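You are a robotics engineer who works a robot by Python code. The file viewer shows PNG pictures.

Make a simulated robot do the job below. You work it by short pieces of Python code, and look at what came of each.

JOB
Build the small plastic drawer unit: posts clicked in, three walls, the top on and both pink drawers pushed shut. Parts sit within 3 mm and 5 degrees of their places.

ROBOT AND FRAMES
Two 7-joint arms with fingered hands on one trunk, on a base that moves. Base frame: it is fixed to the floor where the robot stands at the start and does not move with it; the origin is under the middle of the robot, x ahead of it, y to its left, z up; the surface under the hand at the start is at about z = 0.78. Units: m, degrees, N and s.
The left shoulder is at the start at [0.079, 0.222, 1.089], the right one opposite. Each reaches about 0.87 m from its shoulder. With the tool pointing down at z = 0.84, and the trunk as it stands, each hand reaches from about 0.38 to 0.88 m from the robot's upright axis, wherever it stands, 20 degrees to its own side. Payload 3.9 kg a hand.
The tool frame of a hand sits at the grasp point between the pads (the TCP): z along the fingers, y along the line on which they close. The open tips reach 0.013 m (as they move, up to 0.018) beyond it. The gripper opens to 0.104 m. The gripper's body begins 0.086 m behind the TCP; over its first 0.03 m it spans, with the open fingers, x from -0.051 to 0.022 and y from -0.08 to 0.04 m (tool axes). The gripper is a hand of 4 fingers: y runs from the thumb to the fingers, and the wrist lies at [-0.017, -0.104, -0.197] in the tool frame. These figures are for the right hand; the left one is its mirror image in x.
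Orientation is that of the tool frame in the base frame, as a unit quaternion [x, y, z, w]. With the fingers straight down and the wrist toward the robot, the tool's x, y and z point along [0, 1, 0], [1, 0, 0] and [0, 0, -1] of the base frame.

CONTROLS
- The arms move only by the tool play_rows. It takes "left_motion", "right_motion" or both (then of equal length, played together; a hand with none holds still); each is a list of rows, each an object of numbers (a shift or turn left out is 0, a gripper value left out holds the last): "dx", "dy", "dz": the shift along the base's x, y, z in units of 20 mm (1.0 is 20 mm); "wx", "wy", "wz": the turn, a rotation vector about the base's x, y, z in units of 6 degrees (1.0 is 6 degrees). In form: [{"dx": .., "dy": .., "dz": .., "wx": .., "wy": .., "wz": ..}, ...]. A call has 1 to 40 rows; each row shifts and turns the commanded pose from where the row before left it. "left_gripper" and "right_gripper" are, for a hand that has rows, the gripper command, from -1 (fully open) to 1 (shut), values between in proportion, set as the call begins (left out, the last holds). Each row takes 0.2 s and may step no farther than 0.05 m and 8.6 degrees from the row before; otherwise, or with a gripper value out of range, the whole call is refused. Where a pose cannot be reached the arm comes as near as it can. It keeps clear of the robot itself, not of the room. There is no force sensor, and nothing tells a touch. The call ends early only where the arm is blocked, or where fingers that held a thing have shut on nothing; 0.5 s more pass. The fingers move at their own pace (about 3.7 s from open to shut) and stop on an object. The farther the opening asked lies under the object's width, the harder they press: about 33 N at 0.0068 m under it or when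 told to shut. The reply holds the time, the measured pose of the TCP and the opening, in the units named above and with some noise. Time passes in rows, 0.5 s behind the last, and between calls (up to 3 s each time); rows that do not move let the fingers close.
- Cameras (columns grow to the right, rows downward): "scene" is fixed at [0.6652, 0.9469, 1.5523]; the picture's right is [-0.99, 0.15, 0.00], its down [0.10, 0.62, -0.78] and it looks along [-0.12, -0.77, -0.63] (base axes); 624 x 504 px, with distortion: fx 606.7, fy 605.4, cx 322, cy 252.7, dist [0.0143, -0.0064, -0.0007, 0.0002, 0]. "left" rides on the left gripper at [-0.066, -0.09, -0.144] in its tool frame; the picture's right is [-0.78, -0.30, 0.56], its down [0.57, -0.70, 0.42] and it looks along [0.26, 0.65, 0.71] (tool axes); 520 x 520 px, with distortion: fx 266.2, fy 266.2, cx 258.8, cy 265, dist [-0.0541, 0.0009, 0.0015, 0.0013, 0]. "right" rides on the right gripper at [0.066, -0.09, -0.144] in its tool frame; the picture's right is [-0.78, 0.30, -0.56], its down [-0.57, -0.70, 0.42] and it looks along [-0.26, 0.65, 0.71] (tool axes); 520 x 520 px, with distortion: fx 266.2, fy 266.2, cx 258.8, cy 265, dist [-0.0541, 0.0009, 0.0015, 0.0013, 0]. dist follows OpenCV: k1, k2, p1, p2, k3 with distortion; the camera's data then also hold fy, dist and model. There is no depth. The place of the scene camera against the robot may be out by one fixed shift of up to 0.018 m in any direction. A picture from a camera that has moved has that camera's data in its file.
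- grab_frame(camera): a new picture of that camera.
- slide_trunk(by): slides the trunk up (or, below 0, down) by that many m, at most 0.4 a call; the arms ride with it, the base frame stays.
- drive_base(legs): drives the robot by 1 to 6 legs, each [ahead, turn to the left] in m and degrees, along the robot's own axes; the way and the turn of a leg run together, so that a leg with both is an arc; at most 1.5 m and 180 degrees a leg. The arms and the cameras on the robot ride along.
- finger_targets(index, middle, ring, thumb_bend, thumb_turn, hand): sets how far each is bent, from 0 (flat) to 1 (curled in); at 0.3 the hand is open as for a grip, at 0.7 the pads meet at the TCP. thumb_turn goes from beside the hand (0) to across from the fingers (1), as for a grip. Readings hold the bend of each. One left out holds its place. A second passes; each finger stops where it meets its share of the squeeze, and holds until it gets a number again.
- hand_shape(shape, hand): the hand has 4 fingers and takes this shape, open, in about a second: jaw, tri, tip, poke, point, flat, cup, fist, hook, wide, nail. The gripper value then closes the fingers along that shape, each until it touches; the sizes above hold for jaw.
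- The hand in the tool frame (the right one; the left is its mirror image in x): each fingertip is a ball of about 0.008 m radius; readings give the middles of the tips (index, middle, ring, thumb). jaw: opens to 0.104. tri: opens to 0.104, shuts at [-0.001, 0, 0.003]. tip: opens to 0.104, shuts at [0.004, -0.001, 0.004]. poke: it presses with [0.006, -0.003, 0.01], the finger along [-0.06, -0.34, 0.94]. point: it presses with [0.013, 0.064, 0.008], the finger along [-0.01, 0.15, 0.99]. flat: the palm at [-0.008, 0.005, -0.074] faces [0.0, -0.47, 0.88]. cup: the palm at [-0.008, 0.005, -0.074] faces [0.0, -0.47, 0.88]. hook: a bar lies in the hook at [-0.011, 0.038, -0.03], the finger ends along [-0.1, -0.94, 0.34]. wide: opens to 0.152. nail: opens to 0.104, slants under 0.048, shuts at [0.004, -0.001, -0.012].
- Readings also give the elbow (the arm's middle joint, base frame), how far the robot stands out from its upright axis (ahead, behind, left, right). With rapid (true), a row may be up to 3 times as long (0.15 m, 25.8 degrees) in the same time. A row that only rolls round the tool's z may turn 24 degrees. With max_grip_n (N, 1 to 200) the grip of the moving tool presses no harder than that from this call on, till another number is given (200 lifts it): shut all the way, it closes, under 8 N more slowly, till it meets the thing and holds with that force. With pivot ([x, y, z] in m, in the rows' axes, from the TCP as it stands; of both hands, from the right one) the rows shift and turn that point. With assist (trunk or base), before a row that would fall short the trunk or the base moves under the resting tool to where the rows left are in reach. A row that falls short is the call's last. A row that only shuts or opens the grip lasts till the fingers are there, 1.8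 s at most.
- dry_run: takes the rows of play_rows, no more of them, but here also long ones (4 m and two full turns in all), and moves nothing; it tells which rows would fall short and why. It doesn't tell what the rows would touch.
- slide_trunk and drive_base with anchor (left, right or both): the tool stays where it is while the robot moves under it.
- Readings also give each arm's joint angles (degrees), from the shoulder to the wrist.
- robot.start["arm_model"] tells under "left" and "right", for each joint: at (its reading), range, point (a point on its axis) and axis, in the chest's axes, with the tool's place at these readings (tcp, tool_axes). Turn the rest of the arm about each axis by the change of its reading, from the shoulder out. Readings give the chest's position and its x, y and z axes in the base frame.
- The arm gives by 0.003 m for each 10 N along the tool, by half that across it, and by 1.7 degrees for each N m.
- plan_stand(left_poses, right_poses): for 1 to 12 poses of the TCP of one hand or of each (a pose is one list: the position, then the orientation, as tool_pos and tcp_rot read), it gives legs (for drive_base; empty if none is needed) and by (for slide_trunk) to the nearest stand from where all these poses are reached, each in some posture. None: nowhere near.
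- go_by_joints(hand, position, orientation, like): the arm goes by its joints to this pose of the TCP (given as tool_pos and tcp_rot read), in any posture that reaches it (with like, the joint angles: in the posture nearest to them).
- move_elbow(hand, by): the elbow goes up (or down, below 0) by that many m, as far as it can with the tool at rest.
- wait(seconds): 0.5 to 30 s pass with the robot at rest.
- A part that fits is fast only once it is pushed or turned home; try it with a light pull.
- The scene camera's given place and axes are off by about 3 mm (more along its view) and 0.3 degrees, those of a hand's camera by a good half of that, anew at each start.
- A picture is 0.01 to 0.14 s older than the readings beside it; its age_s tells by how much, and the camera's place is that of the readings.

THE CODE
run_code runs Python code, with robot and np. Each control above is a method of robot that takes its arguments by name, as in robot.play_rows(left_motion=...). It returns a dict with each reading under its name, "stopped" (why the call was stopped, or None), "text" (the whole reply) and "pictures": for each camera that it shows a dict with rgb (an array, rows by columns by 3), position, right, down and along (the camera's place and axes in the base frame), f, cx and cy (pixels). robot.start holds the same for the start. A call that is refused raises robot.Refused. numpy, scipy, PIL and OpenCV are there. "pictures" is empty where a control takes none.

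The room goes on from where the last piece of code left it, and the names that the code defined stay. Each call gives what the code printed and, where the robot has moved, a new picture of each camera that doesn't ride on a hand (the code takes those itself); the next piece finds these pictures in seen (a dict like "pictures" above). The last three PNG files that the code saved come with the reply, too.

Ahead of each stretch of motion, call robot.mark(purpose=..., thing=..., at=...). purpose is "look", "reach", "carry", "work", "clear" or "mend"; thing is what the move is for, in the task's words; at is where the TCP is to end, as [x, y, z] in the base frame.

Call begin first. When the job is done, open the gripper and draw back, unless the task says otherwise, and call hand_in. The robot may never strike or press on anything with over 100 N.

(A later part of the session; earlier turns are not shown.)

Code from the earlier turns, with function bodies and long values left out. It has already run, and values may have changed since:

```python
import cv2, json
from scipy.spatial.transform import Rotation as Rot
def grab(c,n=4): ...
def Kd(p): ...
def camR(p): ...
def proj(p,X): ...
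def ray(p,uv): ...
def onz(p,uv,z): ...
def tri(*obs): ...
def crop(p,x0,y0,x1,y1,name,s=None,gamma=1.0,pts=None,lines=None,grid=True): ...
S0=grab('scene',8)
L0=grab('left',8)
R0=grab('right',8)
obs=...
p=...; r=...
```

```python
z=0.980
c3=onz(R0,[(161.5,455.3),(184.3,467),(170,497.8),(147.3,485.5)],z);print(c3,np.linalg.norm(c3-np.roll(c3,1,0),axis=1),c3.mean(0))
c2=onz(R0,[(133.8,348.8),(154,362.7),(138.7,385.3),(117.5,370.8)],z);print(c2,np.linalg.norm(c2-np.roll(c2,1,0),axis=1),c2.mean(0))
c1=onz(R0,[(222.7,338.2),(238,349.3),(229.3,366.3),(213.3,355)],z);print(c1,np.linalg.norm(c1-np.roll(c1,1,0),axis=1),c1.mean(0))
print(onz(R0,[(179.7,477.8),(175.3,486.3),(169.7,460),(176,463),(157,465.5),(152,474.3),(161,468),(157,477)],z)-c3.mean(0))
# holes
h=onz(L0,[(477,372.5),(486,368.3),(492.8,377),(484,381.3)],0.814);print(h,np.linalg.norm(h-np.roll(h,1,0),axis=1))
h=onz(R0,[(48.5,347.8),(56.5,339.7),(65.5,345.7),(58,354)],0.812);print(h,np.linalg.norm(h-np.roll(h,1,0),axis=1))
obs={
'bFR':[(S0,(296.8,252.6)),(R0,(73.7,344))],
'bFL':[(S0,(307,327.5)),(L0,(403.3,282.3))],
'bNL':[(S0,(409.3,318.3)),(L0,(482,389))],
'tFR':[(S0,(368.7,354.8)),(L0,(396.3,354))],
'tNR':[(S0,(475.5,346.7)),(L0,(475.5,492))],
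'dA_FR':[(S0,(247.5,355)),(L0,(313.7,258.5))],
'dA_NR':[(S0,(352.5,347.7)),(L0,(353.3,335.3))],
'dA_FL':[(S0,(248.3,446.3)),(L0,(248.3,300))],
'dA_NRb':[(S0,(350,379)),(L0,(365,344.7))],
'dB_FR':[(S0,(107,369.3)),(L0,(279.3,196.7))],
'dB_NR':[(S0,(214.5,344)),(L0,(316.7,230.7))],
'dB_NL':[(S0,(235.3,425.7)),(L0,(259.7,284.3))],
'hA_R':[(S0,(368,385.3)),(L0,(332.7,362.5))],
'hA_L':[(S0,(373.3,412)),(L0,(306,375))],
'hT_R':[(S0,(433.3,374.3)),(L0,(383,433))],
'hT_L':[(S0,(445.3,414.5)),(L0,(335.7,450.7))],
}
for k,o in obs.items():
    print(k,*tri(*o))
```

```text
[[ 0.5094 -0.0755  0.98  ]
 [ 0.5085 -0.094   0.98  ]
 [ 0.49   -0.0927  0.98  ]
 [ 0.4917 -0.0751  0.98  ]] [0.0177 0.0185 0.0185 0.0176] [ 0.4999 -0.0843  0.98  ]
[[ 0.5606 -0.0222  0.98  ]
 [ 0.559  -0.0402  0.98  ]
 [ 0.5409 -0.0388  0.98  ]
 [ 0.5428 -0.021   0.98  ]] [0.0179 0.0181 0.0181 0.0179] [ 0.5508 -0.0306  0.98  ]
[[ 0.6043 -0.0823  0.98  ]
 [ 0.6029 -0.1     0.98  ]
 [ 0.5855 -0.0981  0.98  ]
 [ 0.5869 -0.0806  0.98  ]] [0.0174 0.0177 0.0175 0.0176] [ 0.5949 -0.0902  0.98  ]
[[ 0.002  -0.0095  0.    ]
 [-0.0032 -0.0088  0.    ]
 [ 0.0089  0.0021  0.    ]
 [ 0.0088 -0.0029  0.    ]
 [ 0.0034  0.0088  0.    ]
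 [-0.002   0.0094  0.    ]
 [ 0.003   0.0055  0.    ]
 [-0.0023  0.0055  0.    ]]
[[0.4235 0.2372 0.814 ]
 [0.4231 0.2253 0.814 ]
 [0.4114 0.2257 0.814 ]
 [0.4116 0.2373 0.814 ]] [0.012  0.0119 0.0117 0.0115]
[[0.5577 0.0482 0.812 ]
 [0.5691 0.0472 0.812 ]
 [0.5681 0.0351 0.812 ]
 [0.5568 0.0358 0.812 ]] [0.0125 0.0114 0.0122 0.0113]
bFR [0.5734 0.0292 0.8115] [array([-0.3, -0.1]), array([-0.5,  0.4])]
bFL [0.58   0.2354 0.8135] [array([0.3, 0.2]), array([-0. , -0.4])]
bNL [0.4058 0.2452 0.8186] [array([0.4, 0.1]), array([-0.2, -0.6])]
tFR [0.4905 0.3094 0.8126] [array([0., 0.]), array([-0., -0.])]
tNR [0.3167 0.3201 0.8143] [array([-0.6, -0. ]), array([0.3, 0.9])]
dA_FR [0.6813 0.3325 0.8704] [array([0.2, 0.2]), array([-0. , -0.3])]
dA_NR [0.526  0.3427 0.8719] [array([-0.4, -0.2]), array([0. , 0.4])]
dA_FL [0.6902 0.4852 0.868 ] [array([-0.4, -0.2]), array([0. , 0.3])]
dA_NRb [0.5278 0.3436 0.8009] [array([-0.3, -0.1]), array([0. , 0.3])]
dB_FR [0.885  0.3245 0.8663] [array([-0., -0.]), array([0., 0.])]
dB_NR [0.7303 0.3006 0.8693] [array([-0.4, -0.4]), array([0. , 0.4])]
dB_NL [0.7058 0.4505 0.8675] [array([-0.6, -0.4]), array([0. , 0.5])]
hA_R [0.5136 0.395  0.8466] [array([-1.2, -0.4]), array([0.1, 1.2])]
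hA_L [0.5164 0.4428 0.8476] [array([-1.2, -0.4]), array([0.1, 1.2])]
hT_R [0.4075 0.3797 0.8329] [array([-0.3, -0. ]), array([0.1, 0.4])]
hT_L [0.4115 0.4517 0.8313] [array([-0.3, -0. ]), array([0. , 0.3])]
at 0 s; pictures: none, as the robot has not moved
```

```python
RD=np.array([[0,1,0],[1,0,0],[0,0,-1.]])
def Rz(a): return Rot.from_euler('z',a,degrees=True).as_matrix()
def Rx(a): return Rot.from_euler('x',a,degrees=True).as_matrix()
def Ry(a): return Rot.from_euler('y',a,degrees=True).as_matrix()
def RV(v): return Rot.from_rotvec(np.radians(v)).as_matrix()
def rv(R): return np.degrees(Rot.from_matrix(R).as_rotvec())
def Rdown(yaw): return Rz(yaw)@RD
last=dict(robot.start)
def meas(h,r=None):
    r=r or last
    return np.array(r[h+'_tool_pos'],float),Rot.from_quat(r[h+'_tcp_rot']).as_matrix()
cmd={h:meas(h) for h in ['left','right']}
cmd={h:(cmd[h][0],RD.copy()) for h in cmd}
def gv(w): return float(np.clip(1-2*w/0.104,-1,1))
def plan(h,wps,v=0.035,w=7.0,n=None,blend=True):
    # wps: list of (pos,R); v: m per row, w: deg per row
    P=[cmd[h]]
    for p,R in wps: P.append((np.array(p,float),P[-1][1] if R is None else R))
    vs=v if hasattr(v,'__len__') else [v]*len(wps)
    c=[0]
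    for (a,b),vv in zip(zip(P[:-1],P[1:]),vs):
        c.append(c[-1]+max(np.linalg.norm(b[0]-a[0])/vv,np.linalg.norm(rv(b[1]@a[1].T))/w,1e-6))
    T=c[-1]
    ramp=2 if T>3 else (1 if T>1.5 else 0)
    N=n or int(np.ceil(T+ramp-1e-6))
    N=max(N,1)
    wt=np.array([min(1,(i+1)/(ramp+1),(N-i)/(ramp+1)) for i in range(N)]); s=np.r_[0,np.cumsum(wt)]/wt.sum()*T
    out=[]
    for x in s:
        i=min(max(np.searchsorted(c,x,side='right')-1,0),len(P)-2);f=(x-c[i])/(c[i+1]-c[i])
        out.append((P[i][0]+f*(P[i+1][0]-P[i][0]),RV(f*rv(P[i+1][1]@P[i][1].T))@P[i][1]))
    return out
def torows(out):
    rows=[]
    for a,b in zip(out[:-1],out[1:]):
        d=(b[0]-a[0])/0.02;ww=rv(b[1]@a[1].T)/6
        rows.append(dict(dx=float(d[0]),dy=float(d[1]),dz=float(d[2]),wx=float(ww[0]),wy=float(ww[1]),wz=float(ww[2])))
    return rows
LOG=[]
def rep(h):
    p,R=meas(h)
    print(h,'t',last['time'],'pos',p,'err mm',np.round((p-cmd[h][0])*1000,1),'rot err',np.round(rv(R@cmd[h][1].T),2),'open',last[h+'_opening'],'bend',last[h+'_bend'],'stopped',last['stopped'])
def upd(r):
    global last
    last=dict(last);last.update({k:v for k,v in r.items() if k!='pictures'});LOG.append((dict(last),dict(cmd)))
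def move(h,wps,g=None,hold=0,pre=0,v=0.035,w=7.0,n=None,**kw):
    out=plan(h,wps,v,w,n) if wps else [cmd[h]]
    rows=[dict(dx=0.)]*pre+torows(out)+[dict(dx=0.)]*hold
    a={h+'_motion':rows}
    if g is not None:a[h+'_gripper']=g
    r=robot.play_rows(**a,**kw);cmd[h]=out[-1];upd(r);rep(h)
    if r['stopped']: print(r['text'])
    return r
def dry(h,wps,start=None):
    P=[cmd[h]]+[(np.array(p,float),R) for p,R in wps]
    r=robot.dry_run(**{h+'_motion':torows(P)});return r['text']
def shot(c,n=3):
    p=grab(c,n);p['cam']=c;p['last']=dict(last)
    if c!='scene': p['tool']=meas(c);p['cmd']=cmd[c]
    return p
for p,c in [(S0,'scene'),(L0,'left'),(R0,'right')]:
    p['cam']=c;p['last']=dict(last)
    if c!='scene':p['tool']=meas(c);p['cmd']=cmd[c]
Rp=Rdown(-4.3)
print(dry('right',[([0.595,-0.089,0.95],Rp),([0.595,-0.089,1.0],Rp),([0.567,0.225,1.0],Rdown(-2)),([0.567,0.225,0.93],Rdown(-2)),([0.417,0.232,1.0],Rdown(-2)),([0.417,0.232,0.93],Rdown(-2)),([0.41,0.05,0.93],Rdown(-2))]))
robot.mark(purpose='reach',thing='first post',at=[0.595,-0.089,0.952])
r=move('right',[([0.595,-0.089,1.005],Rp)],g=gv(0.05),v=0.012)
print(r['text'])
R1=shot('right');S1=shot('scene')
crop(R1,0,200,400,520,'a',gamma=0.6)
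crop(S1,220,60,380,260,'b',gamma=0.7)
```

```text
every row is in reach
right fingertips at the last pose, as now bent (base frame): [[0.469, 0.06, 0.925], [0.469, 0.037, 0.924], [0.467, 0.013, 0.928], [0.349, 0.052, 0.928]]
right t 1.8 pos [ 0.5949 -0.0895  1.0027] err mm [-0.1 -0.5 -2.3] rot err [-0.08  0.08  0.17] open 0.0506 bend [0.51, 0.51, 0.5, 0.5, 1.0] stopped None
time: 1.8
left_tool_pos: [0.4806, 0.3552, 1.1172]
left_tcp_rot: [0.708, 0.706, 0.0, -0.001]
left_opening: 0.1039
left_shape: jaw
left_bend: [0.3, 0.3, 0.3, 0.3, 0.98]
left_fingertips: [[-0.0116, 0.0591, 0.0038], [0.0109, 0.0602, 0.0035], [0.0344, 0.0596, -0.0002], [0.0003, -0.0601, 0.0005]]
left_joint angles: [26.3, 78.0, 18.0, 124.1, 80.7, -103.1, 36.8]
left_elbow: [0.1628, 0.4988, 1.063]
right_tool_pos: [0.5949, -0.0895, 1.0027]
right_tcp_rot: [0.732, 0.681, -0.001, 0.0]
right_opening: 0.0506
right_shape: jaw
right_bend: [0.51, 0.51, 0.5, 0.5, 1.0]
right_fingertips: [[0.0106, 0.0329, 0.0047], [-0.0107, 0.0329, 0.0037], [-0.0318, 0.0327, 0.001], [0.0003, -0.034, 0.0026]]
right_joint angles: [76.0, 56.2, -48.0, 97.1, -118.7, 89.6, -124.8]
right_elbow: [0.3243, -0.3867, 1.1172]
right joints allow a turn about the tool's z of: [130.0, -40.0]
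trunk travel left (down, up): [-0.539, 0.401]
robot x, y, heading: [0.0004, 0.0015, 0.1]
stands out: [0.663, 0.235, 0.576, 0.463]
chest position: [0.0003, -0.0009, 1.086]
chest axes: [[1.0, 0.0, -0.0002], [0.0, 1.0, -0.0001], [0.0002, 0.0001, 1.0]]
at 2 s; pictures: scene, a.png, b.png
```

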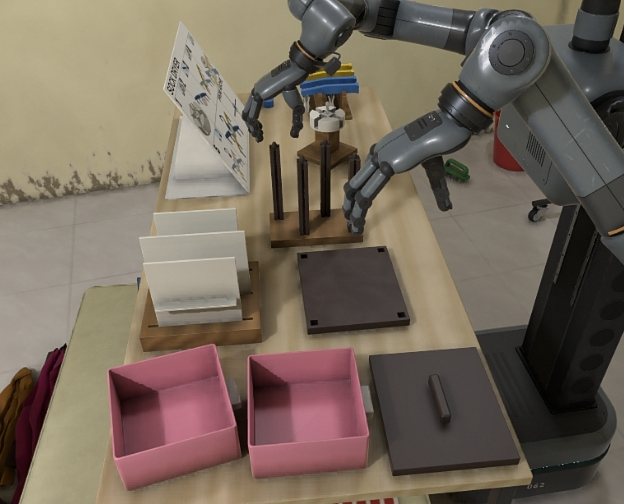

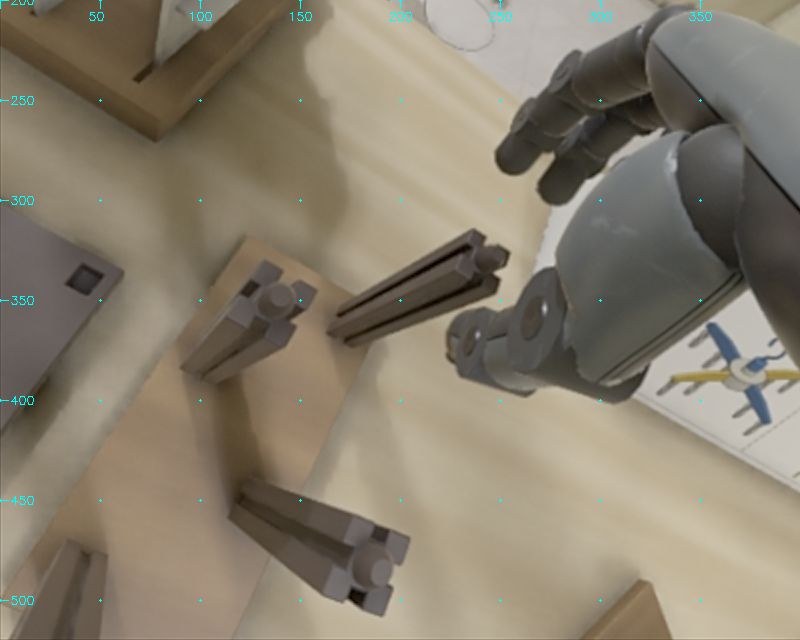

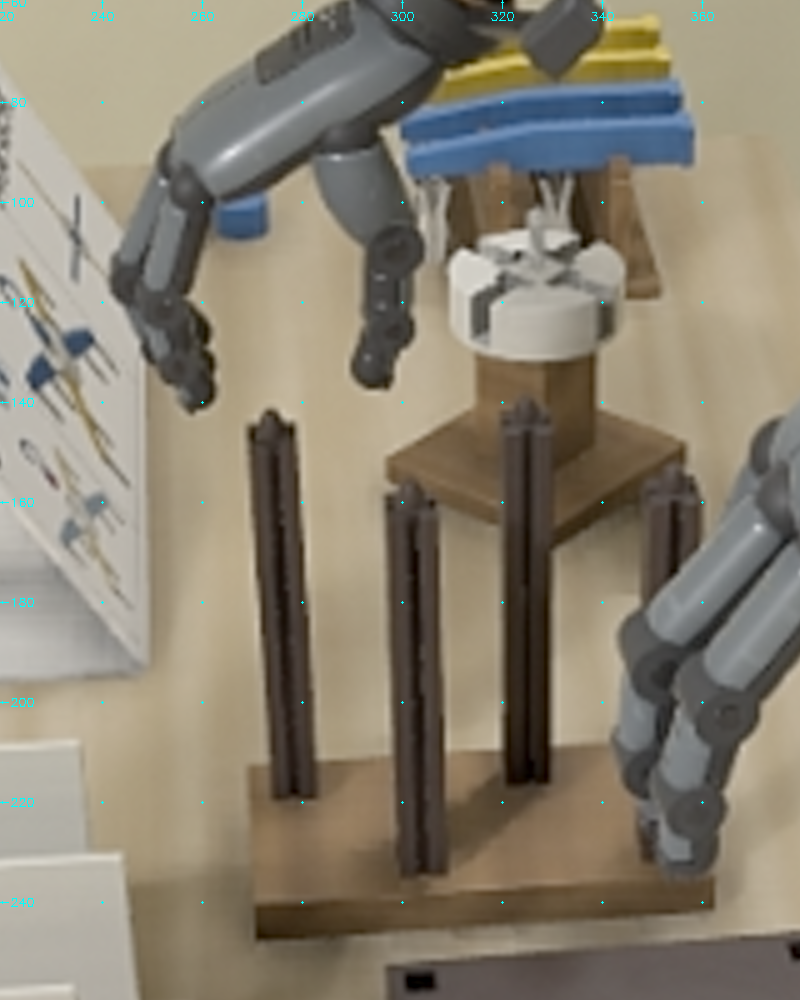

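```python
from scipy.optimize import least_squares
from scipy.ndimage import map_coordinates, gaussian_filter
for p in [R0,R1,L0]:
    t,R=p['tool'];print(R.T@(p['position']-t),(camR(p)@R).ravel())
AM=robot.start['arm_model']
def fk(h,r=None):
    r=r or last;m=AM[h];q=np.array(r[h+'_joint angles'])-np.array(m['at'])
    p=np.array(m['tcp']);R=np.array(m['tool_axes']).T
    for i in range(6,-1,-1):
        a=np.array(m['axis'][i]);Q=RV(a/np.linalg.norm(a)*q[i]);c=np.array(m['point'][i]);p=c+Q@(p-c);R=Q@R
    C=np.array(r['chest axes']).T
    return np.array(r['chest position'])+C@p,C@R
print(fk('right')[0],rv(fk('right')[1]@Rp.T),fk('right',robot.start)[0])
def boxedges(lo,hi):
    lo=np.array(lo,float);hi=np.array(hi,float);E=[]
    for ax in range(3):
        o=[i for i in range(3) if i!=ax]
        for s in (0,1):
            for t in (0,1):
                a=lo.copy();a[o[0]]=(lo,hi)[s][o[0]];a[o[1]]=(lo,hi)[t][o[1]];b=a.copy();b[ax]=hi[ax];E.append((a,b))
    return E
def rect(cx,cy,hx,hy,z):
    c=[np.array([cx+sx*hx,cy+sy*hy,z]) for sx,sy in [(1,1),(-1,1),(-1,-1),(1,-1)]]
    return [(c[i],c[(i+1)%4]) for i in range(4)]
def xf(E,t,R): return np.array(E)@R.T+t
def hidden(C,X,boxes,eps=0.0004):
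    H=np.zeros(len(X),bool)
    for t,R,lo,hi in boxes:
        o=R.T@(C-t);d=(X-C)@R;d=np.where(np.abs(d)<1e-12,1e-12,d)
        t1=(np.array(lo)+eps-o)/d;t2=(np.array(hi)-eps-o)/d
        a=np.minimum(t1,t2).max(1);b=np.maximum(t1,t2).min(1)
        H|=(a<b)&(a<1)&(b>0)
    return H
def fproj(p,C,Rc,X):
    Xc=(X-C)@Rc.T;x=Xc[:,0]/Xc[:,2];y=Xc[:,1]/Xc[:,2];k1,k2,p1,p2,k3=p['dist'];r2=x*x+y*y;f=1+k1*r2+k2*r2*r2
    return np.c_[p['f']*(x*f+2*p1*x*y+p2*(r2+2*x*x))+p['cx'],p['fy']*(y*f+p1*(r2+2*y*y)+2*p2*x*y)+p['cy']]
CAL={'scene':np.zeros(6),'left':np.zeros(6),'right':np.zeros(6)}  # mm (cam axes), deg (cam axes)
def campose(p,d=None):
    d=CAL[p['cam']]+p.get('d',0) if d is None else d
    if 'R0' not in p:p['R0']=camR(p)
    R=p['R0'];return p['position']+R.T@d[:3]/1000,RV(d[3:])@R
def cal(p):
    q=dict(p);C,R=campose(p);q['position']=C;q['right'],q['down'],q['along']=R;q.pop('R0',None);return q
def findedges(p,C,Rc,E,boxes,rng=2.5,step=2.0,thr=3.0,end=2.0):
    if 'g' not in p: p['g']=np.stack([gaussian_filter(p['rgb'][...,i].astype(float),0.4) for i in range(3)])
    H,W=p['rgb'].shape[:2];out=[]
    for i,(a,b) in enumerate(E):
        if min((a-C)@Rc[2],(b-C)@Rc[2])<0.03: continue
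        ab=fproj(p,C,Rc,np.array([a,b]));L=min(np.linalg.norm(ab[1]-ab[0]),600)
        if L<2*end+0.5: continue
        n=min(max(1,int((L-2*end)/step)+1),40);s=np.linspace(end/L,1-end/L,n) if n>1 else np.array([.5])
        X=a+s[:,None]*(b-a);uv=fproj(p,C,Rc,X);tg=fproj(p,C,Rc,X+1e-3*(b-a))-uv;tg/=np.linalg.norm(tg,axis=1,keepdims=True);nn=np.c_[-tg[:,1],tg[:,0]]
        Xc=(X-C)@Rc.T
        ok=~hidden(C,X,boxes)&(uv[:,0]>3)&(uv[:,0]<W-4)&(uv[:,1]>3)&(uv[:,1]<H-4)&(np.hypot(Xc[:,0],Xc[:,1])<1.8*Xc[:,2])
        for poly in p.get('mask',[]):
            P=np.array(poly,np.float32);ok&=np.array([cv2.pointPolygonTest(P,(float(u),float(v)),False)<0 for u,v in uv])
        o=np.arange(-rng-0.5,rng+0.51,0.25)
        for j in np.where(ok)[0]:
            pr=0
            for k in (-0.7,0,0.7):
                q=uv[j]+o[:,None]*nn[j]+k*tg[j]
                pr=pr+np.array([map_coordinates(p['g'][c],[q[:,1],q[:,0]],order=1) for c in range(3)])/3
            g=np.sqrt(((pr[:,4:]-pr[:,:-4])**2).mean(0));oo=o[2:-2]
            pk=[m for m in range(1,len(g)-1) if g[m]>=g[m-1] and g[m]>g[m+1] and g[m]>thr and g[m]>0.35*g.max()]
            if not pk: continue
            m=max(pk,key=lambda m:g[m]*np.exp(-(oo[m]/rng)**2*1.5))
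            lo=max(0,m-3);hi=min(len(g),m+4);ww=np.maximum(g[lo:hi]-0.75*g[m],0);x=(ww*oo[lo:hi]).sum()/ww.sum()
            out.append((i,s[j],*(uv[j]+x*nn[j]),*nn[j],g[m]))
    return np.array(out).reshape(-1,7)
def fit(model,x0,sig,pics,calib=(),free=(),rngs=(3,2,1.5),verbose=True,fs=(0.5,0.1),thr=3.0,extra=None):
    # model(x dict,p)->(edges,boxes); x0,sig dicts
    keys=[k for k in x0 if k in sig];x=dict(x0)
    v0=[x0[k] for k in keys];sg=[sig[k] for k in keys];pr=list(v0)
    for c in calib: v0+=list(CAL[c]);pr+=[0]*6;sg+=([8]*3+[.3]*3 if c=='scene' else [2]*3+[.2]*3)
    for p in free: v0+=list(p.get('d',np.zeros(6)));pr+=[0]*6;sg+=[fs[0]]*3+[fs[1]]*3
    v=np.array(v0,float);sg=np.array(sg,float);pr=np.array(pr,float);nk=len(keys)
    def unpack(v):
        xx=dict(x0);xx.update(zip(keys,v[:nk]));cs=[]
        for p in pics:
            c=p['cam'];d=v[nk+6*calib.index(c):][:6] if c in calib else CAL[c]
            idx=[i for i,q in enumerate(free) if q is p]
            d=d+(v[nk+6*len(calib)+6*idx[0]:][:6] if idx else p.get('d',0));cs.append(campose(p,d))
        return xx,cs
    for rng in rngs:
        xx,cs=unpack(v);M=[]
        for p,(C,Rc) in zip(pics,cs):
            E,B=model(xx,p);M.append(findedges(p,C,Rc,E,B,rng,thr=thr))
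        def res(v,split=False):
            xx,cs=unpack(v);rr=[]
            for p,(C,Rc),m in zip(pics,cs,M):
                if len(m)==0: rr.append(np.zeros(0));continue
                E=np.array(model(xx,p)[0]);i=m[:,0].astype(int);X=E[i,0]+m[:,1:2]*(E[i,1]-E[i,0])
                rr.append(((fproj(p,C,Rc,X)-m[:,2:4])*m[:,4:6]).sum(1))
            if split: return rr
            r=np.concatenate(rr);c=0.2*rng+0.05;r=np.sign(r)*c*np.sqrt(np.log1p((r/c)**2))
            return np.r_[r/0.5,(v-pr)/sg,extra(xx,cs) if extra else []]
        s=least_squares(res,v,x_scale=sg,max_nfev=15);v=s.x
    xx,cs=unpack(v);sd=np.sqrt(np.diag(np.linalg.inv(s.jac.T@s.jac)))
    for i,c in enumerate(calib): CAL[c]=v[nk+6*i:][:6].copy()
    for i,p in enumerate(free): p['d']=v[nk+6*len(calib)+6*i:][:6].copy()
    if verbose:
        print(' '.join(f'{k}={xx[k]:.2f}({sd[i]:.2f})' for i,k in enumerate(keys)))
        print('n,med',[(len(r),round(float(np.median(np.abs(r))),2) if len(r) else None) for r in res(v,True)])
        for i,c in enumerate(calib):print(c,np.round(CAL[c],2),np.round(sd[nk+6*i:][:6],2))
        for p in free:print('  d',np.round(p['d'],2))
    return xx
def show(model,x,p,box,name,gamma=0.6):
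    E,B=model(x,p);q=cal(p);L=[]
    for a,b in E:
        X=np.linspace(a,b,13);h=hidden(q['position'],(X[1:]+X[:-1])/2,B)
        Xc=(X-q['position'])@camR(q).T
        for i in range(12):
            if not h[i] and np.hypot(*Xc[i,:2])<1.8*Xc[i,2] and i%3!=1:L.append((X[i],X[i+1]))
    crop(q,*box,name,gamma=gamma,lines=L)
def pose(x,n):
    return np.array([x[n+'x'],x[n+'y'],x[n+'z']])/1000,RV([x.get(n+'a',0),x.get(n+'b',0),0])@Rz(x[n+'c'])
def post(t,R,w=0.009,L=0.16,gw=0.0025,gd=0.0035,bottom=True):
    # origin: top shoulder centre
    E=[];B=[]
    for sx in (1,-1):
        for sy in (1,-1):
            c=np.array([sx*w,sy*w,0]);E.append((c,c-[0,0,L]))
            E.append((c,np.array([sx*gw,sy*w,0])));E.append((c,np.array([sx*w,sy*gw,0])))
    if bottom:E+=rect(0,0,w,w,-L)
    B=[(t,R,[-w,-w,-L],[w,w,0]),(t,R,[-.0055,-.0055,-0.002],[.0055,.0055,0.011])]
    return list(xf(E,t,R)),B
def base(x):
    t,R=pose(x,'B');hx,hy,th,hh=x['Bhx']/1000,x['Bhy']/1000,x['Bth']/1000,x['hh']/1000
    E=boxedges([-hx,-hy,-th],[hx,hy,0])
    for sx in (1,-1):
        for sy in (1,-1):E+=rect(sx*x['sx']/1000,sy*x['sy']/1000,hh,hh,0)
    return list(xf(E,t,R)),[(t,R,[-hx,-hy,-th],[hx,hy,0])]
def m1(x,p):
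    E,B=base(x)
    for n in p.get('rack','1234'):
        e,b=post(*pose(x,'p'+n),w=x['pw']/1000,L=x['pL']/1000);E+=e;B+=b
    return E,B
X=dict(Bx=489.6,By=136.5,Bz=813,Bc=-2.2,Bhx=87,Bhy=102,Bth=15,hh=5.8,sx=75,sy=90,pw=9,pL=160)
SG=dict(Bx=5,By=5,Bz=5,Bc=2,Bhx=2,Bhy=2,Bth=3,hh=1,sx=2,sy=2,pw=.5,pL=10)
for n,(a,b) in zip('1234',[(595,-90.2),(550.8,-30.6),(499.9,-84.3),(455.5,-24)]):
    X.update({f'p{n}x':a,f'p{n}y':b,f'p{n}z':980,f'p{n}a':0,f'p{n}b':0,f'p{n}c':-4.3});SG.update({f'p{n}x':5,f'p{n}y':5,f'p{n}z':5,f'p{n}a':.5,f'p{n}b':.5,f'p{n}c':2})
lh=[(340,236),(341,185),(368,140),(430,100),(470,130),(455,215),(366,237)]
S0['mask']=[lh];S1['mask']=[lh]
show(m1,X,R1,(0,280,280,520),'a');show(m1,X,S1,(255,130,425,345),'b')
```

```text
[ 0.0678 -0.0907 -0.1411] [-0.7761  0.2967 -0.5565 -0.5725 -0.7016  0.4243 -0.2645  0.6478  0.7144]
[ 0.0674 -0.0916 -0.1432] [-0.777   0.2948 -0.5562 -0.5714 -0.7009  0.4268 -0.264   0.6495  0.7131]
[-0.0654 -0.0894 -0.1453] [-0.7782 -0.2929  0.5555  0.5694 -0.7023  0.4272  0.265   0.6488  0.7133]
[ 0.5951 -0.09    1.0026] [0.0126 0.0101 0.1672] [ 0.5967 -0.0764  1.0508]
at 2 s; pictures: a.png, b.png
```

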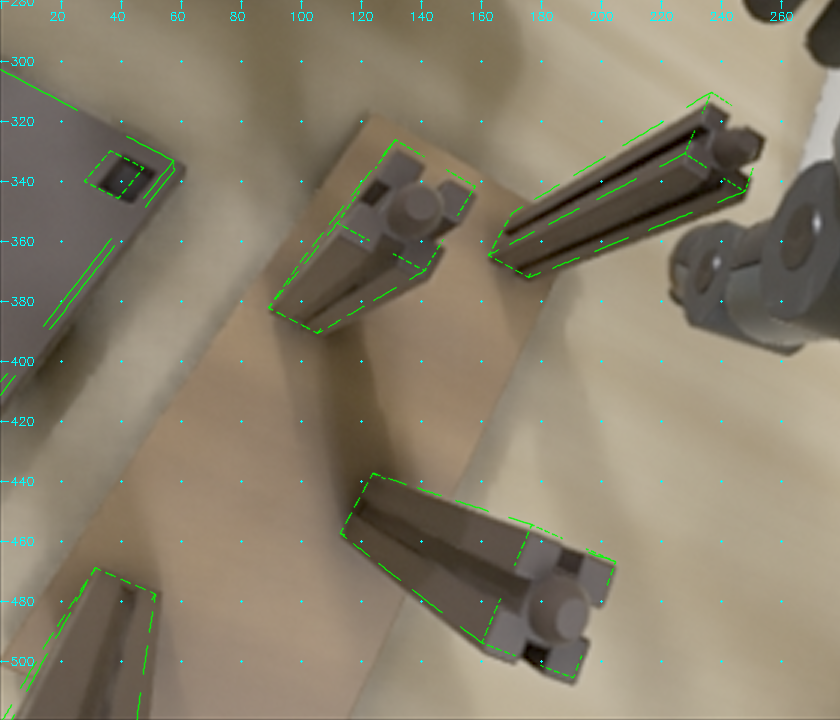

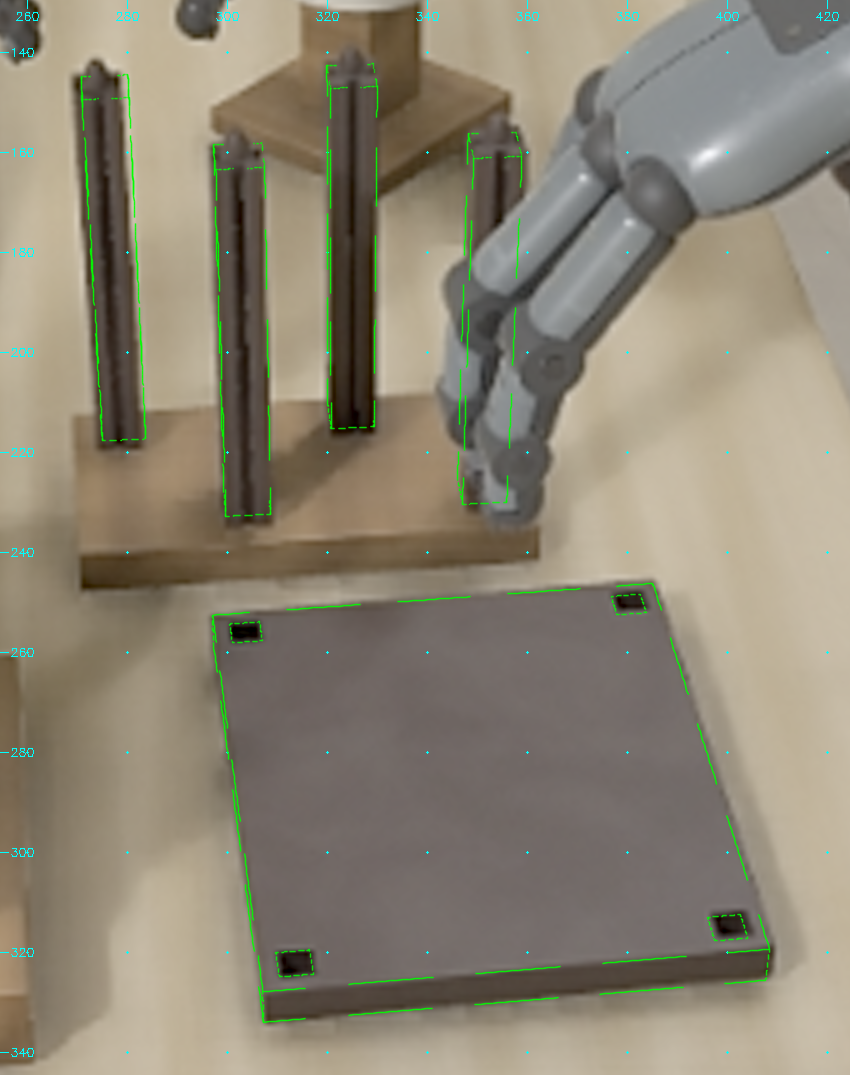

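```python
for p in [R0,R1,L0]:
    t,R=fk(p['cam'],p['last']);print(R.T@(p['position']-t),(camR(p)@R).ravel())
import time
for n in '1234': X[f'p{n}z']=978;X[f'p{n}y']-=1.5
X['p1x']+=1.5;X['By']-=1.5;X['Bz']-=1
t0=time.time()
X=fit(m1,X,SG,[S1,R0,R1,L0],calib=['scene','right','left'],free=[R0,R1],rngs=(4,3,2,1.5))
print(time.time()-t0)
show(m1,X,R1,(0,280,280,520),'a');show(m1,X,S1,(255,130,425,345),'b');show(m1,X,L0,(390,200,520,400),'c')
```

```text
[ 0.0688 -0.09   -0.1432] [-0.7768  0.2957 -0.556  -0.5716 -0.7017  0.4254 -0.2644  0.6482  0.7141]
[ 0.0681 -0.0917 -0.1432] [-0.7761  0.2954 -0.5571 -0.5721 -0.7014  0.425  -0.2652  0.6486  0.7134]
[-0.0649 -0.0893 -0.1456] [-0.7767 -0.2967  0.5557  0.5723 -0.701   0.4256  0.2633  0.6485  0.7142]
Bx=489.89(1.33) By=136.13(1.37) Bz=808.69(2.08) Bc=-2.29(0.14) Bhx=88.57(0.40) Bhy=102.88(0.53) Bth=15.06(0.31) hh=6.31(0.08) sx=75.84(0.37) sy=90.47(0.49) pw=9.51(0.05) pL=165.29(1.43) p1x=596.12(1.43) p1y=-92.01(1.52) p1z=975.54(1.57) p1a=0.10(0.18) p1b=-0.07(0.13) p1c=-5.01(0.30) p2x=551.24(1.34) p2y=-30.85(1.38) p2z=975.10(1.57) p2a=0.09(0.16) p2b=0.12(0.12) p2c=-4.73(0.32) p3x=498.60(1.33) p3y=-85.56(1.50) p3z=977.48(1.57) p3a=0.38(0.18) p3b=-0.14(0.12) p3c=-3.48(0.31) p4x=453.39(1.32) p4y=-24.58(1.37) p4z=977.02(1.80) p4a=0.11(0.15) p4b=-0.18(0.14) p4c=-3.86(0.28)
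n,med [(587, 0.17), (435, 0.15), (492, 0.11), (160, 0.13)]
scene [-1.5   1.99  1.26  0.07 -0.06 -0.47] [2.77 4.11 4.29 0.2  0.13 0.11]
right [ 0.34 -1.38 -2.24  0.02  0.06  0.06] [1.42 1.34 1.32 0.13 0.14 0.14]
left [ 1.17 -0.42  0.19  0.02  0.01  0.1 ] [1.57 1.54 1.52 0.16 0.16 0.14]
  d [ 0.02  0.87  0.22  0.01 -0.02 -0.01]
  d [-0.   -0.95 -0.36 -0.    0.04  0.03]
9.316203117370605
at 2 s; pictures: a.png, b.png, c.png
```

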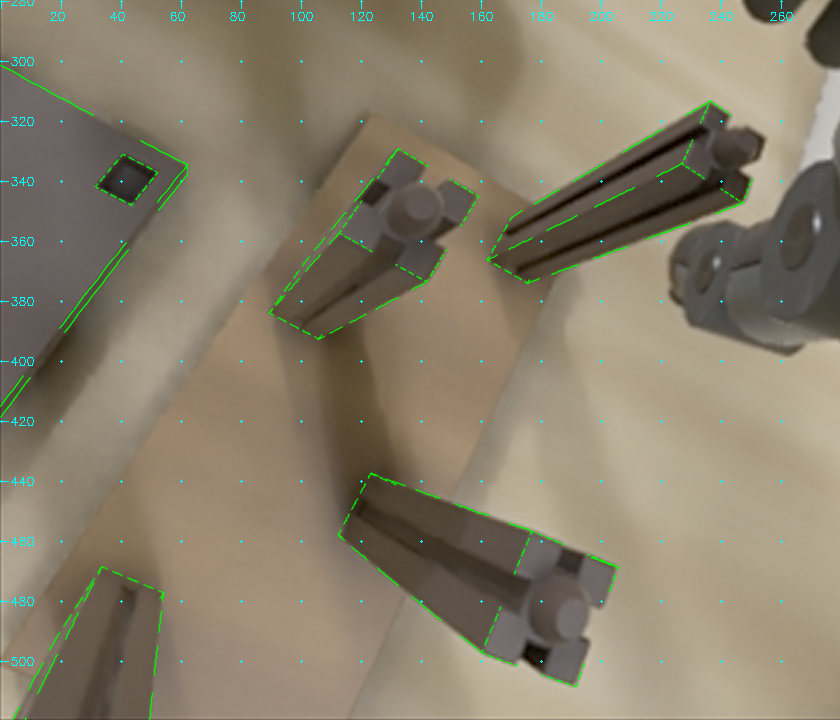

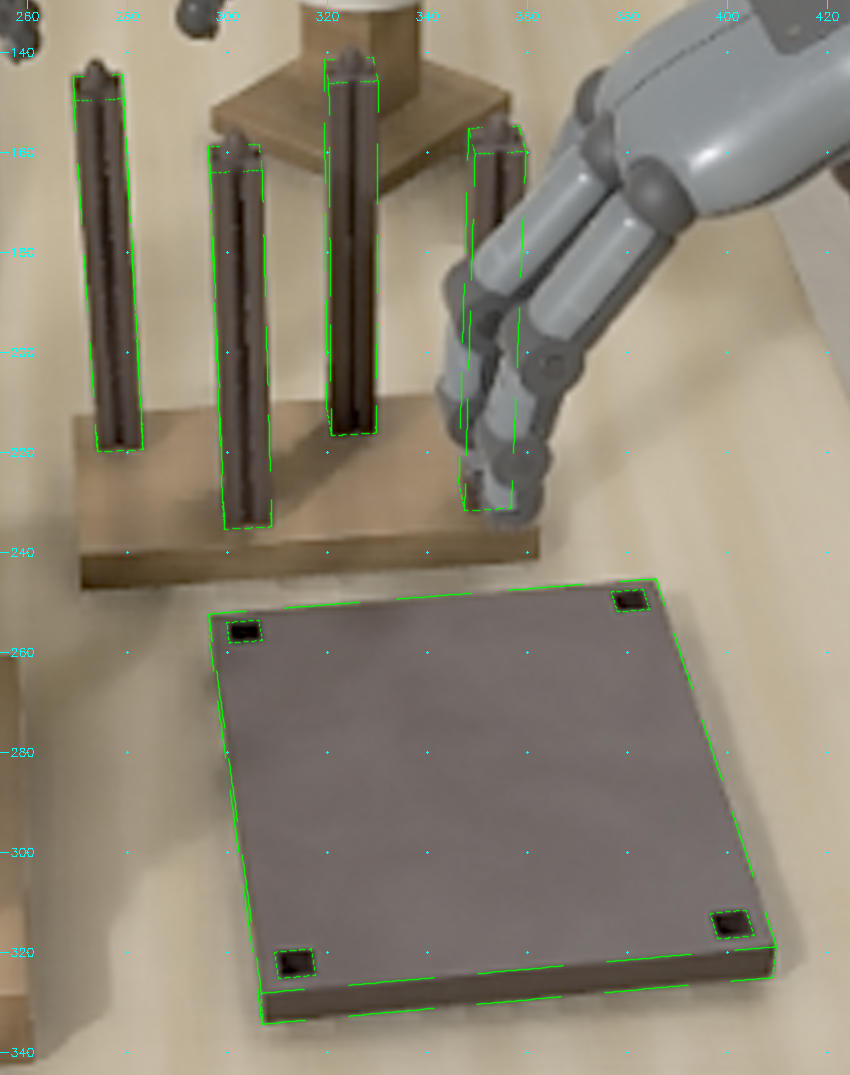

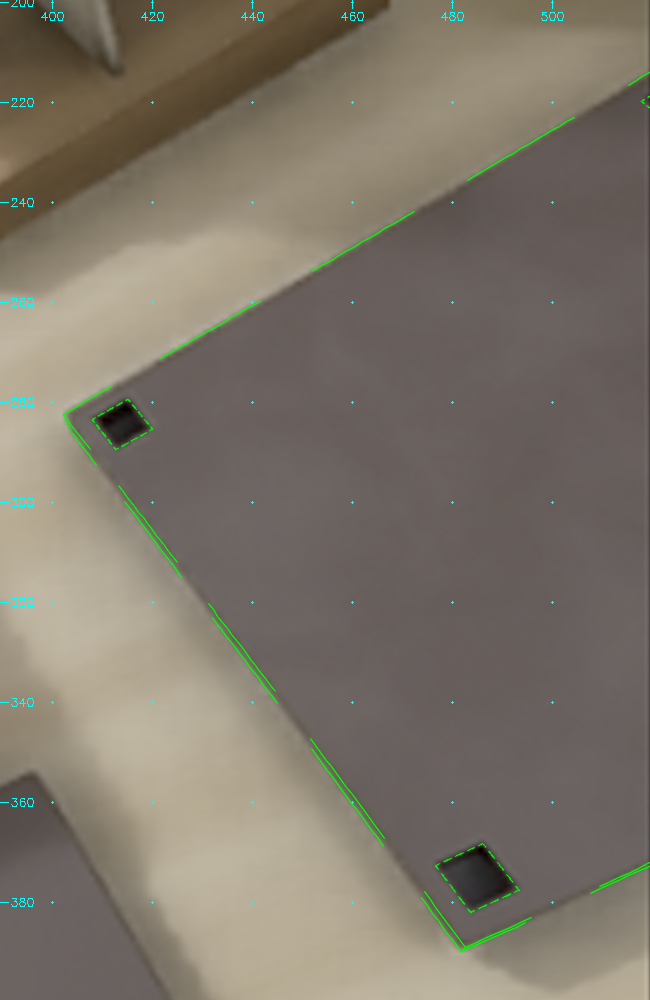

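```python
def tipcircles(p,h,rad=0.008):
    t,R=meas(h,p['last']);C=cal(p)['position'];L=[]
    for f in p['last'][h+'_fingertips']:
        c=t+R@np.array(f);d=c-C;d/=np.linalg.norm(d);u=np.cross(d,[0,0,1]);u/=np.linalg.norm(u);w=np.cross(d,u)
        P=[c+rad*(u*np.cos(a)+w*np.sin(a)) for a in np.linspace(0,2*np.pi,25)]
        L+=[(P[i],P[i+1]) for i in range(0,24,2)]
    return L
crop(cal(R1),210,250,320,400,'a',gamma=0.6,lines=tipcircles(R1,'right'))
crop(cal(S1),235,100,315,160,'b',gamma=0.6,lines=tipcircles(S1,'right'))
crop(cal(S1),330,180,470,250,'c',gamma=0.6,lines=tipcircles(S1,'left'))
```

```text
at 2 s; pictures: a.png, b.png, c.png
```

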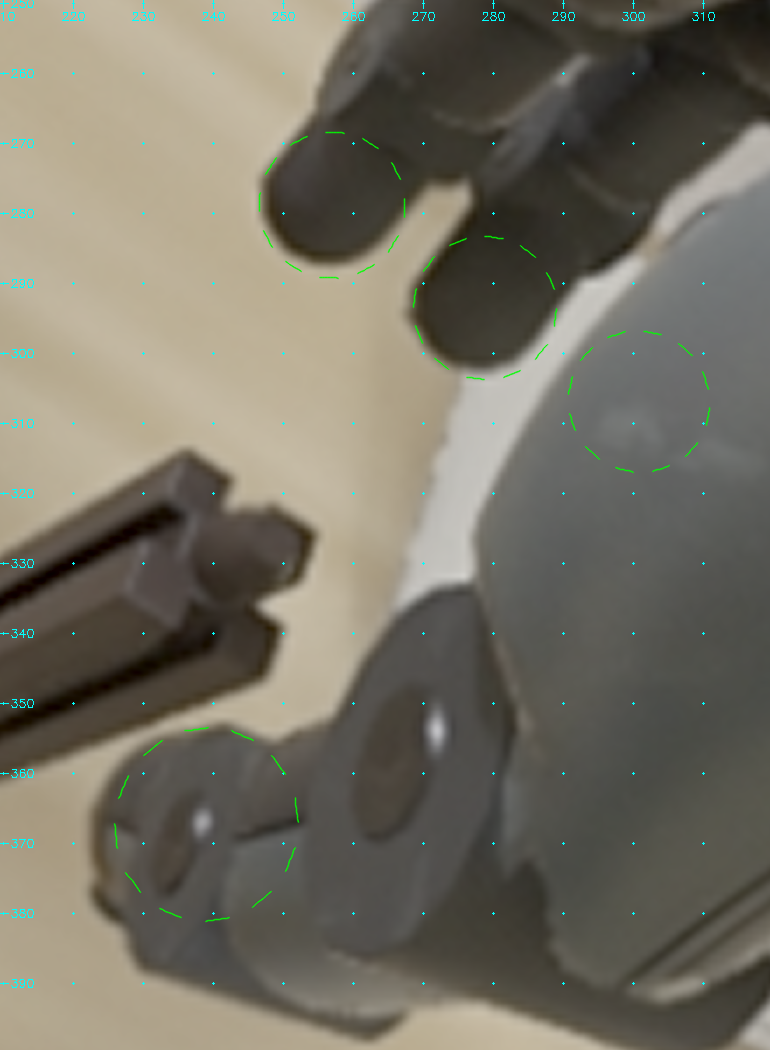

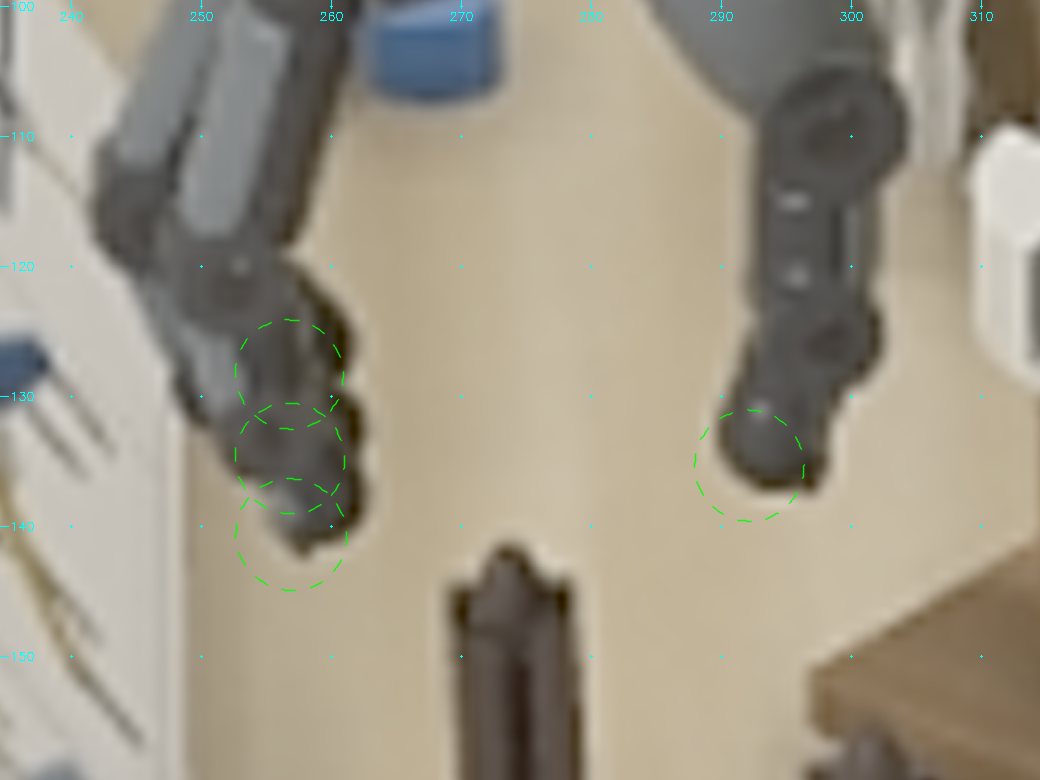

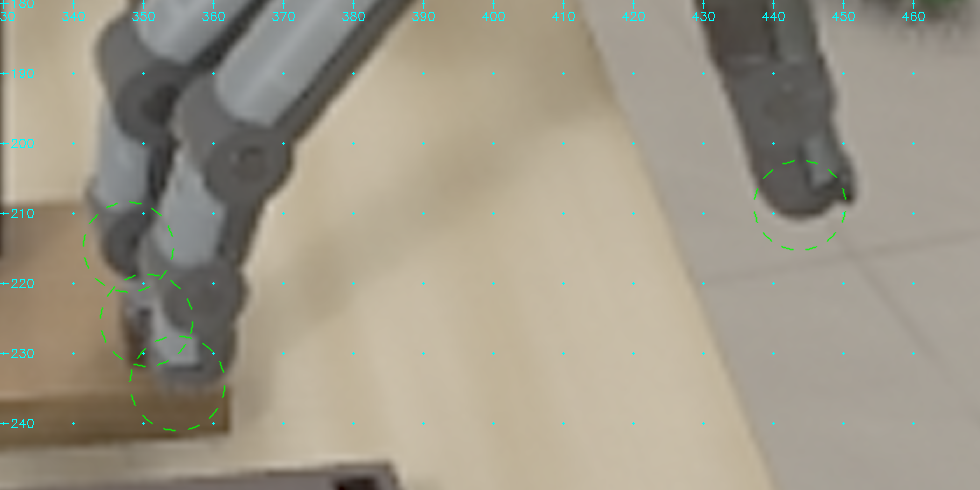

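```python
def wall(t,R,hw,H,th=0.0015,ledge=0,lz=0.085,lw=0.018,lh=0.064,lt=0.003):
    # origin top centre; x along, y normal
    lo,hi=[-hw,-th,-H],[hw,th,0];E=boxedges(lo,hi);B=[(t,R,lo,hi)]
    if ledge:
        l2,h2=[-lh,min(ledge*th,ledge*(th+lw)),-lz-lt],[lh,max(ledge*th,ledge*(th+lw)),-lz];B.append((t,R,l2,h2))
    return list(xf(E,t,R)),B
def silh(E,t,R,lo,hi,C):
    # keep only silhouette edges of a box
    o=R.T@(C-t);out=[]
    for a,b in E:
        la,lb=R.T@(a-t),R.T@(b-t);f=[]
        for ax in range(3):
            if abs(la[ax]-lb[ax])<1e-7: f.append(o[ax]>hi[ax] if abs(la[ax]-hi[ax])<1e-7 else o[ax]<lo[ax])
        out.append(f[0]!=f[1])
    return out
def sel(p,key,E,B):
    if key not in p:p[key]=silh(E,*B[0],p['position'])
    return [e for e,k in zip(E,p[key]) if k]
def lid(x):
    t,R=pose(x,'T');lo,hi=[-x['Thx']/1000,-x['Thy']/1000,-x['Tth']/1000],[x['Thx']/1000,x['Thy']/1000,0]
    return list(xf(boxedges(lo,hi),t,R)),[(t,R,lo,hi)]
def m2(x,p):
    E,B=m1(x,p)
    for n,l in zip('123',(1,0,-1)):
        e,b=wall(*pose(x,'w'+n),x['wb' if n=='2' else 'ws']/1000,x['wH']/1000,x['wt']/1000,l);E+=sel(p,'sw'+n,e,b);B+=b
    e,b=lid(x);E+=e;B+=b
    return E,B
for n,(a,b) in zip('123',[(759,210),(756,143),(751,77)]):
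    X.update({f'w{n}x':a,f'w{n}y':b,f'w{n}z':959,f'w{n}a':0,f'w{n}c':-3.5});SG.update({f'w{n}x':5,f'w{n}y':5,f'w{n}z':5,f'w{n}a':1,f'w{n}c':2})
X.update(ws=69,wb=84,wH=140,wt=1.5,Tx=409.5,Ty=415.5,Tz=810,Tc=-3.5,Thx=87.5,Thy=102.5,Tth=14);SG.update(ws=2,wb=2,wH=10,wt=.5,Tx=5,Ty=5,Tz=5,Tc=2,Thx=2,Thy=2,Tth=3)
TIPS=[(S1,'right',3,(293.9,133.2)),(S1,'right',0,(258.5,137.8)),(S1,'left',3,(443.8,204)),(S1,'left',2,(355.8,228)),(R1,'right',0,(256.5,277)),(R1,'right',1,(277.8,292.7)),(R0,'right',0,(265,251.3)),(R0,'right',1,(286.3,267.8))]
def tipextra(pics):
    pre=[]
    for p,h,i,uv in TIPS:
        k=[j for j,q in enumerate(pics) if q is p]
        if k:
            t,R=fk(h,p['last']);pre.append((p,k[0],(t+R@np.array(p['last'][h+'_fingertips'][i]))[None],np.array(uv)))
    return lambda x,cs: np.concatenate([(fproj(p,*cs[k],P)[0]-uv)/0.5 for p,k,P,uv in pre])
pics=[S1,R0,R1,L0]
L0['mask']=[[(0,280),(180,195),(270,245),(250,320),(320,410),(300,440),(0,520)]]
X=fit(m2,X,SG,pics,calib=['scene','right','left'],free=[R0,R1],rngs=(4,3,2,1.5),fs=(0.8,0.1),extra=tipextra(pics))
print(tipextra(pics)(X,[campose(p) for p in pics])*0.5)
show(m2,X,R0,(0,60,200,300),'a',1);show(m2,X,S1,(125,130,530,490),'b');show(m2,X,L0,(230,80,520,520),'c')
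```

```text
Bx=490.54(0.36) By=135.63(0.59) Bz=801.12(0.70) Bc=-2.23(0.09) Bhx=89.24(0.19) Bhy=104.11(0.20) Bth=15.07(0.29) hh=6.41(0.07) sx=76.35(0.20) sy=91.40(0.21) pw=9.64(0.03) pL=168.10(0.84) p1x=597.88(0.45) p1y=-95.40(0.38) p1z=971.65(0.71) p1a=0.19(0.13) p1b=-0.10(0.10) p1c=-4.81(0.28) p2x=552.47(0.38) p2y=-33.83(0.36) p2z=970.46(0.78) p2a=0.21(0.10) p2b=0.12(0.08) p2c=-4.64(0.31) p3x=499.21(0.42) p3y=-89.47(0.48) p3z=973.12(0.84) p3a=0.52(0.14) p3b=-0.16(0.07) p3c=-3.22(0.30) p4x=453.26(0.45) p4y=-27.78(0.46) p4z=973.86(1.21) p4a=0.21(0.10) p4b=-0.17(0.09) p4c=-3.62(0.26) w1x=760.57(0.62) w1y=210.44(0.51) w1z=954.10(0.52) w1a=-0.51(0.09) w1c=-3.19(0.10) w2x=756.45(0.58) w2y=143.25(0.42) w2z=953.46(0.50) w2a=0.52(0.09) w2c=-3.30(0.09) w3x=753.28(0.54) w3y=77.53(0.35) w3z=955.42(0.50) w3a=0.79(0.10) w3c=-3.32(0.09) ws=69.57(0.16) wb=84.31(0.22) wH=136.62(0.35) wt=1.89(0.08) Tx=410.28(0.56) Ty=417.69(1.00) Tz=797.61(0.72) Tc=-3.43(0.09) Thx=89.12(0.19) Thy=103.99(0.20) Tth=15.55(0.30)
n,med [(1124, 0.18), (773, 0.16), (784, 0.12), (606, 0.17)]
scene [-3.81 11.92 -3.05 -0.17 -0.11 -0.43] [1.23 1.01 2.1  0.06 0.07 0.06]
right [ 2.03  0.73 -0.13 -0.14  0.21  0.12] [0.63 0.62 0.8  0.09 0.09 0.1 ]
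left [ 4.6   2.85  2.16 -0.05  0.27  0.15] [1.01 0.76 0.62 0.08 0.1  0.08]
  d [ 0.43  1.18 -0.2  -0.06 -0.   -0.03]
  d [-0.11 -1.06  0.18  0.03  0.06  0.06]
[-1.0152 -0.0816 -0.6837  0.4676  0.3188 -0.2332  0.1954  0.4956 -0.2618  0.0691  0.5163 -0.6634  0.3446  1.0932 -0.6649  0.2525]
at 2 s; pictures: a.png, b.png, c.png
```

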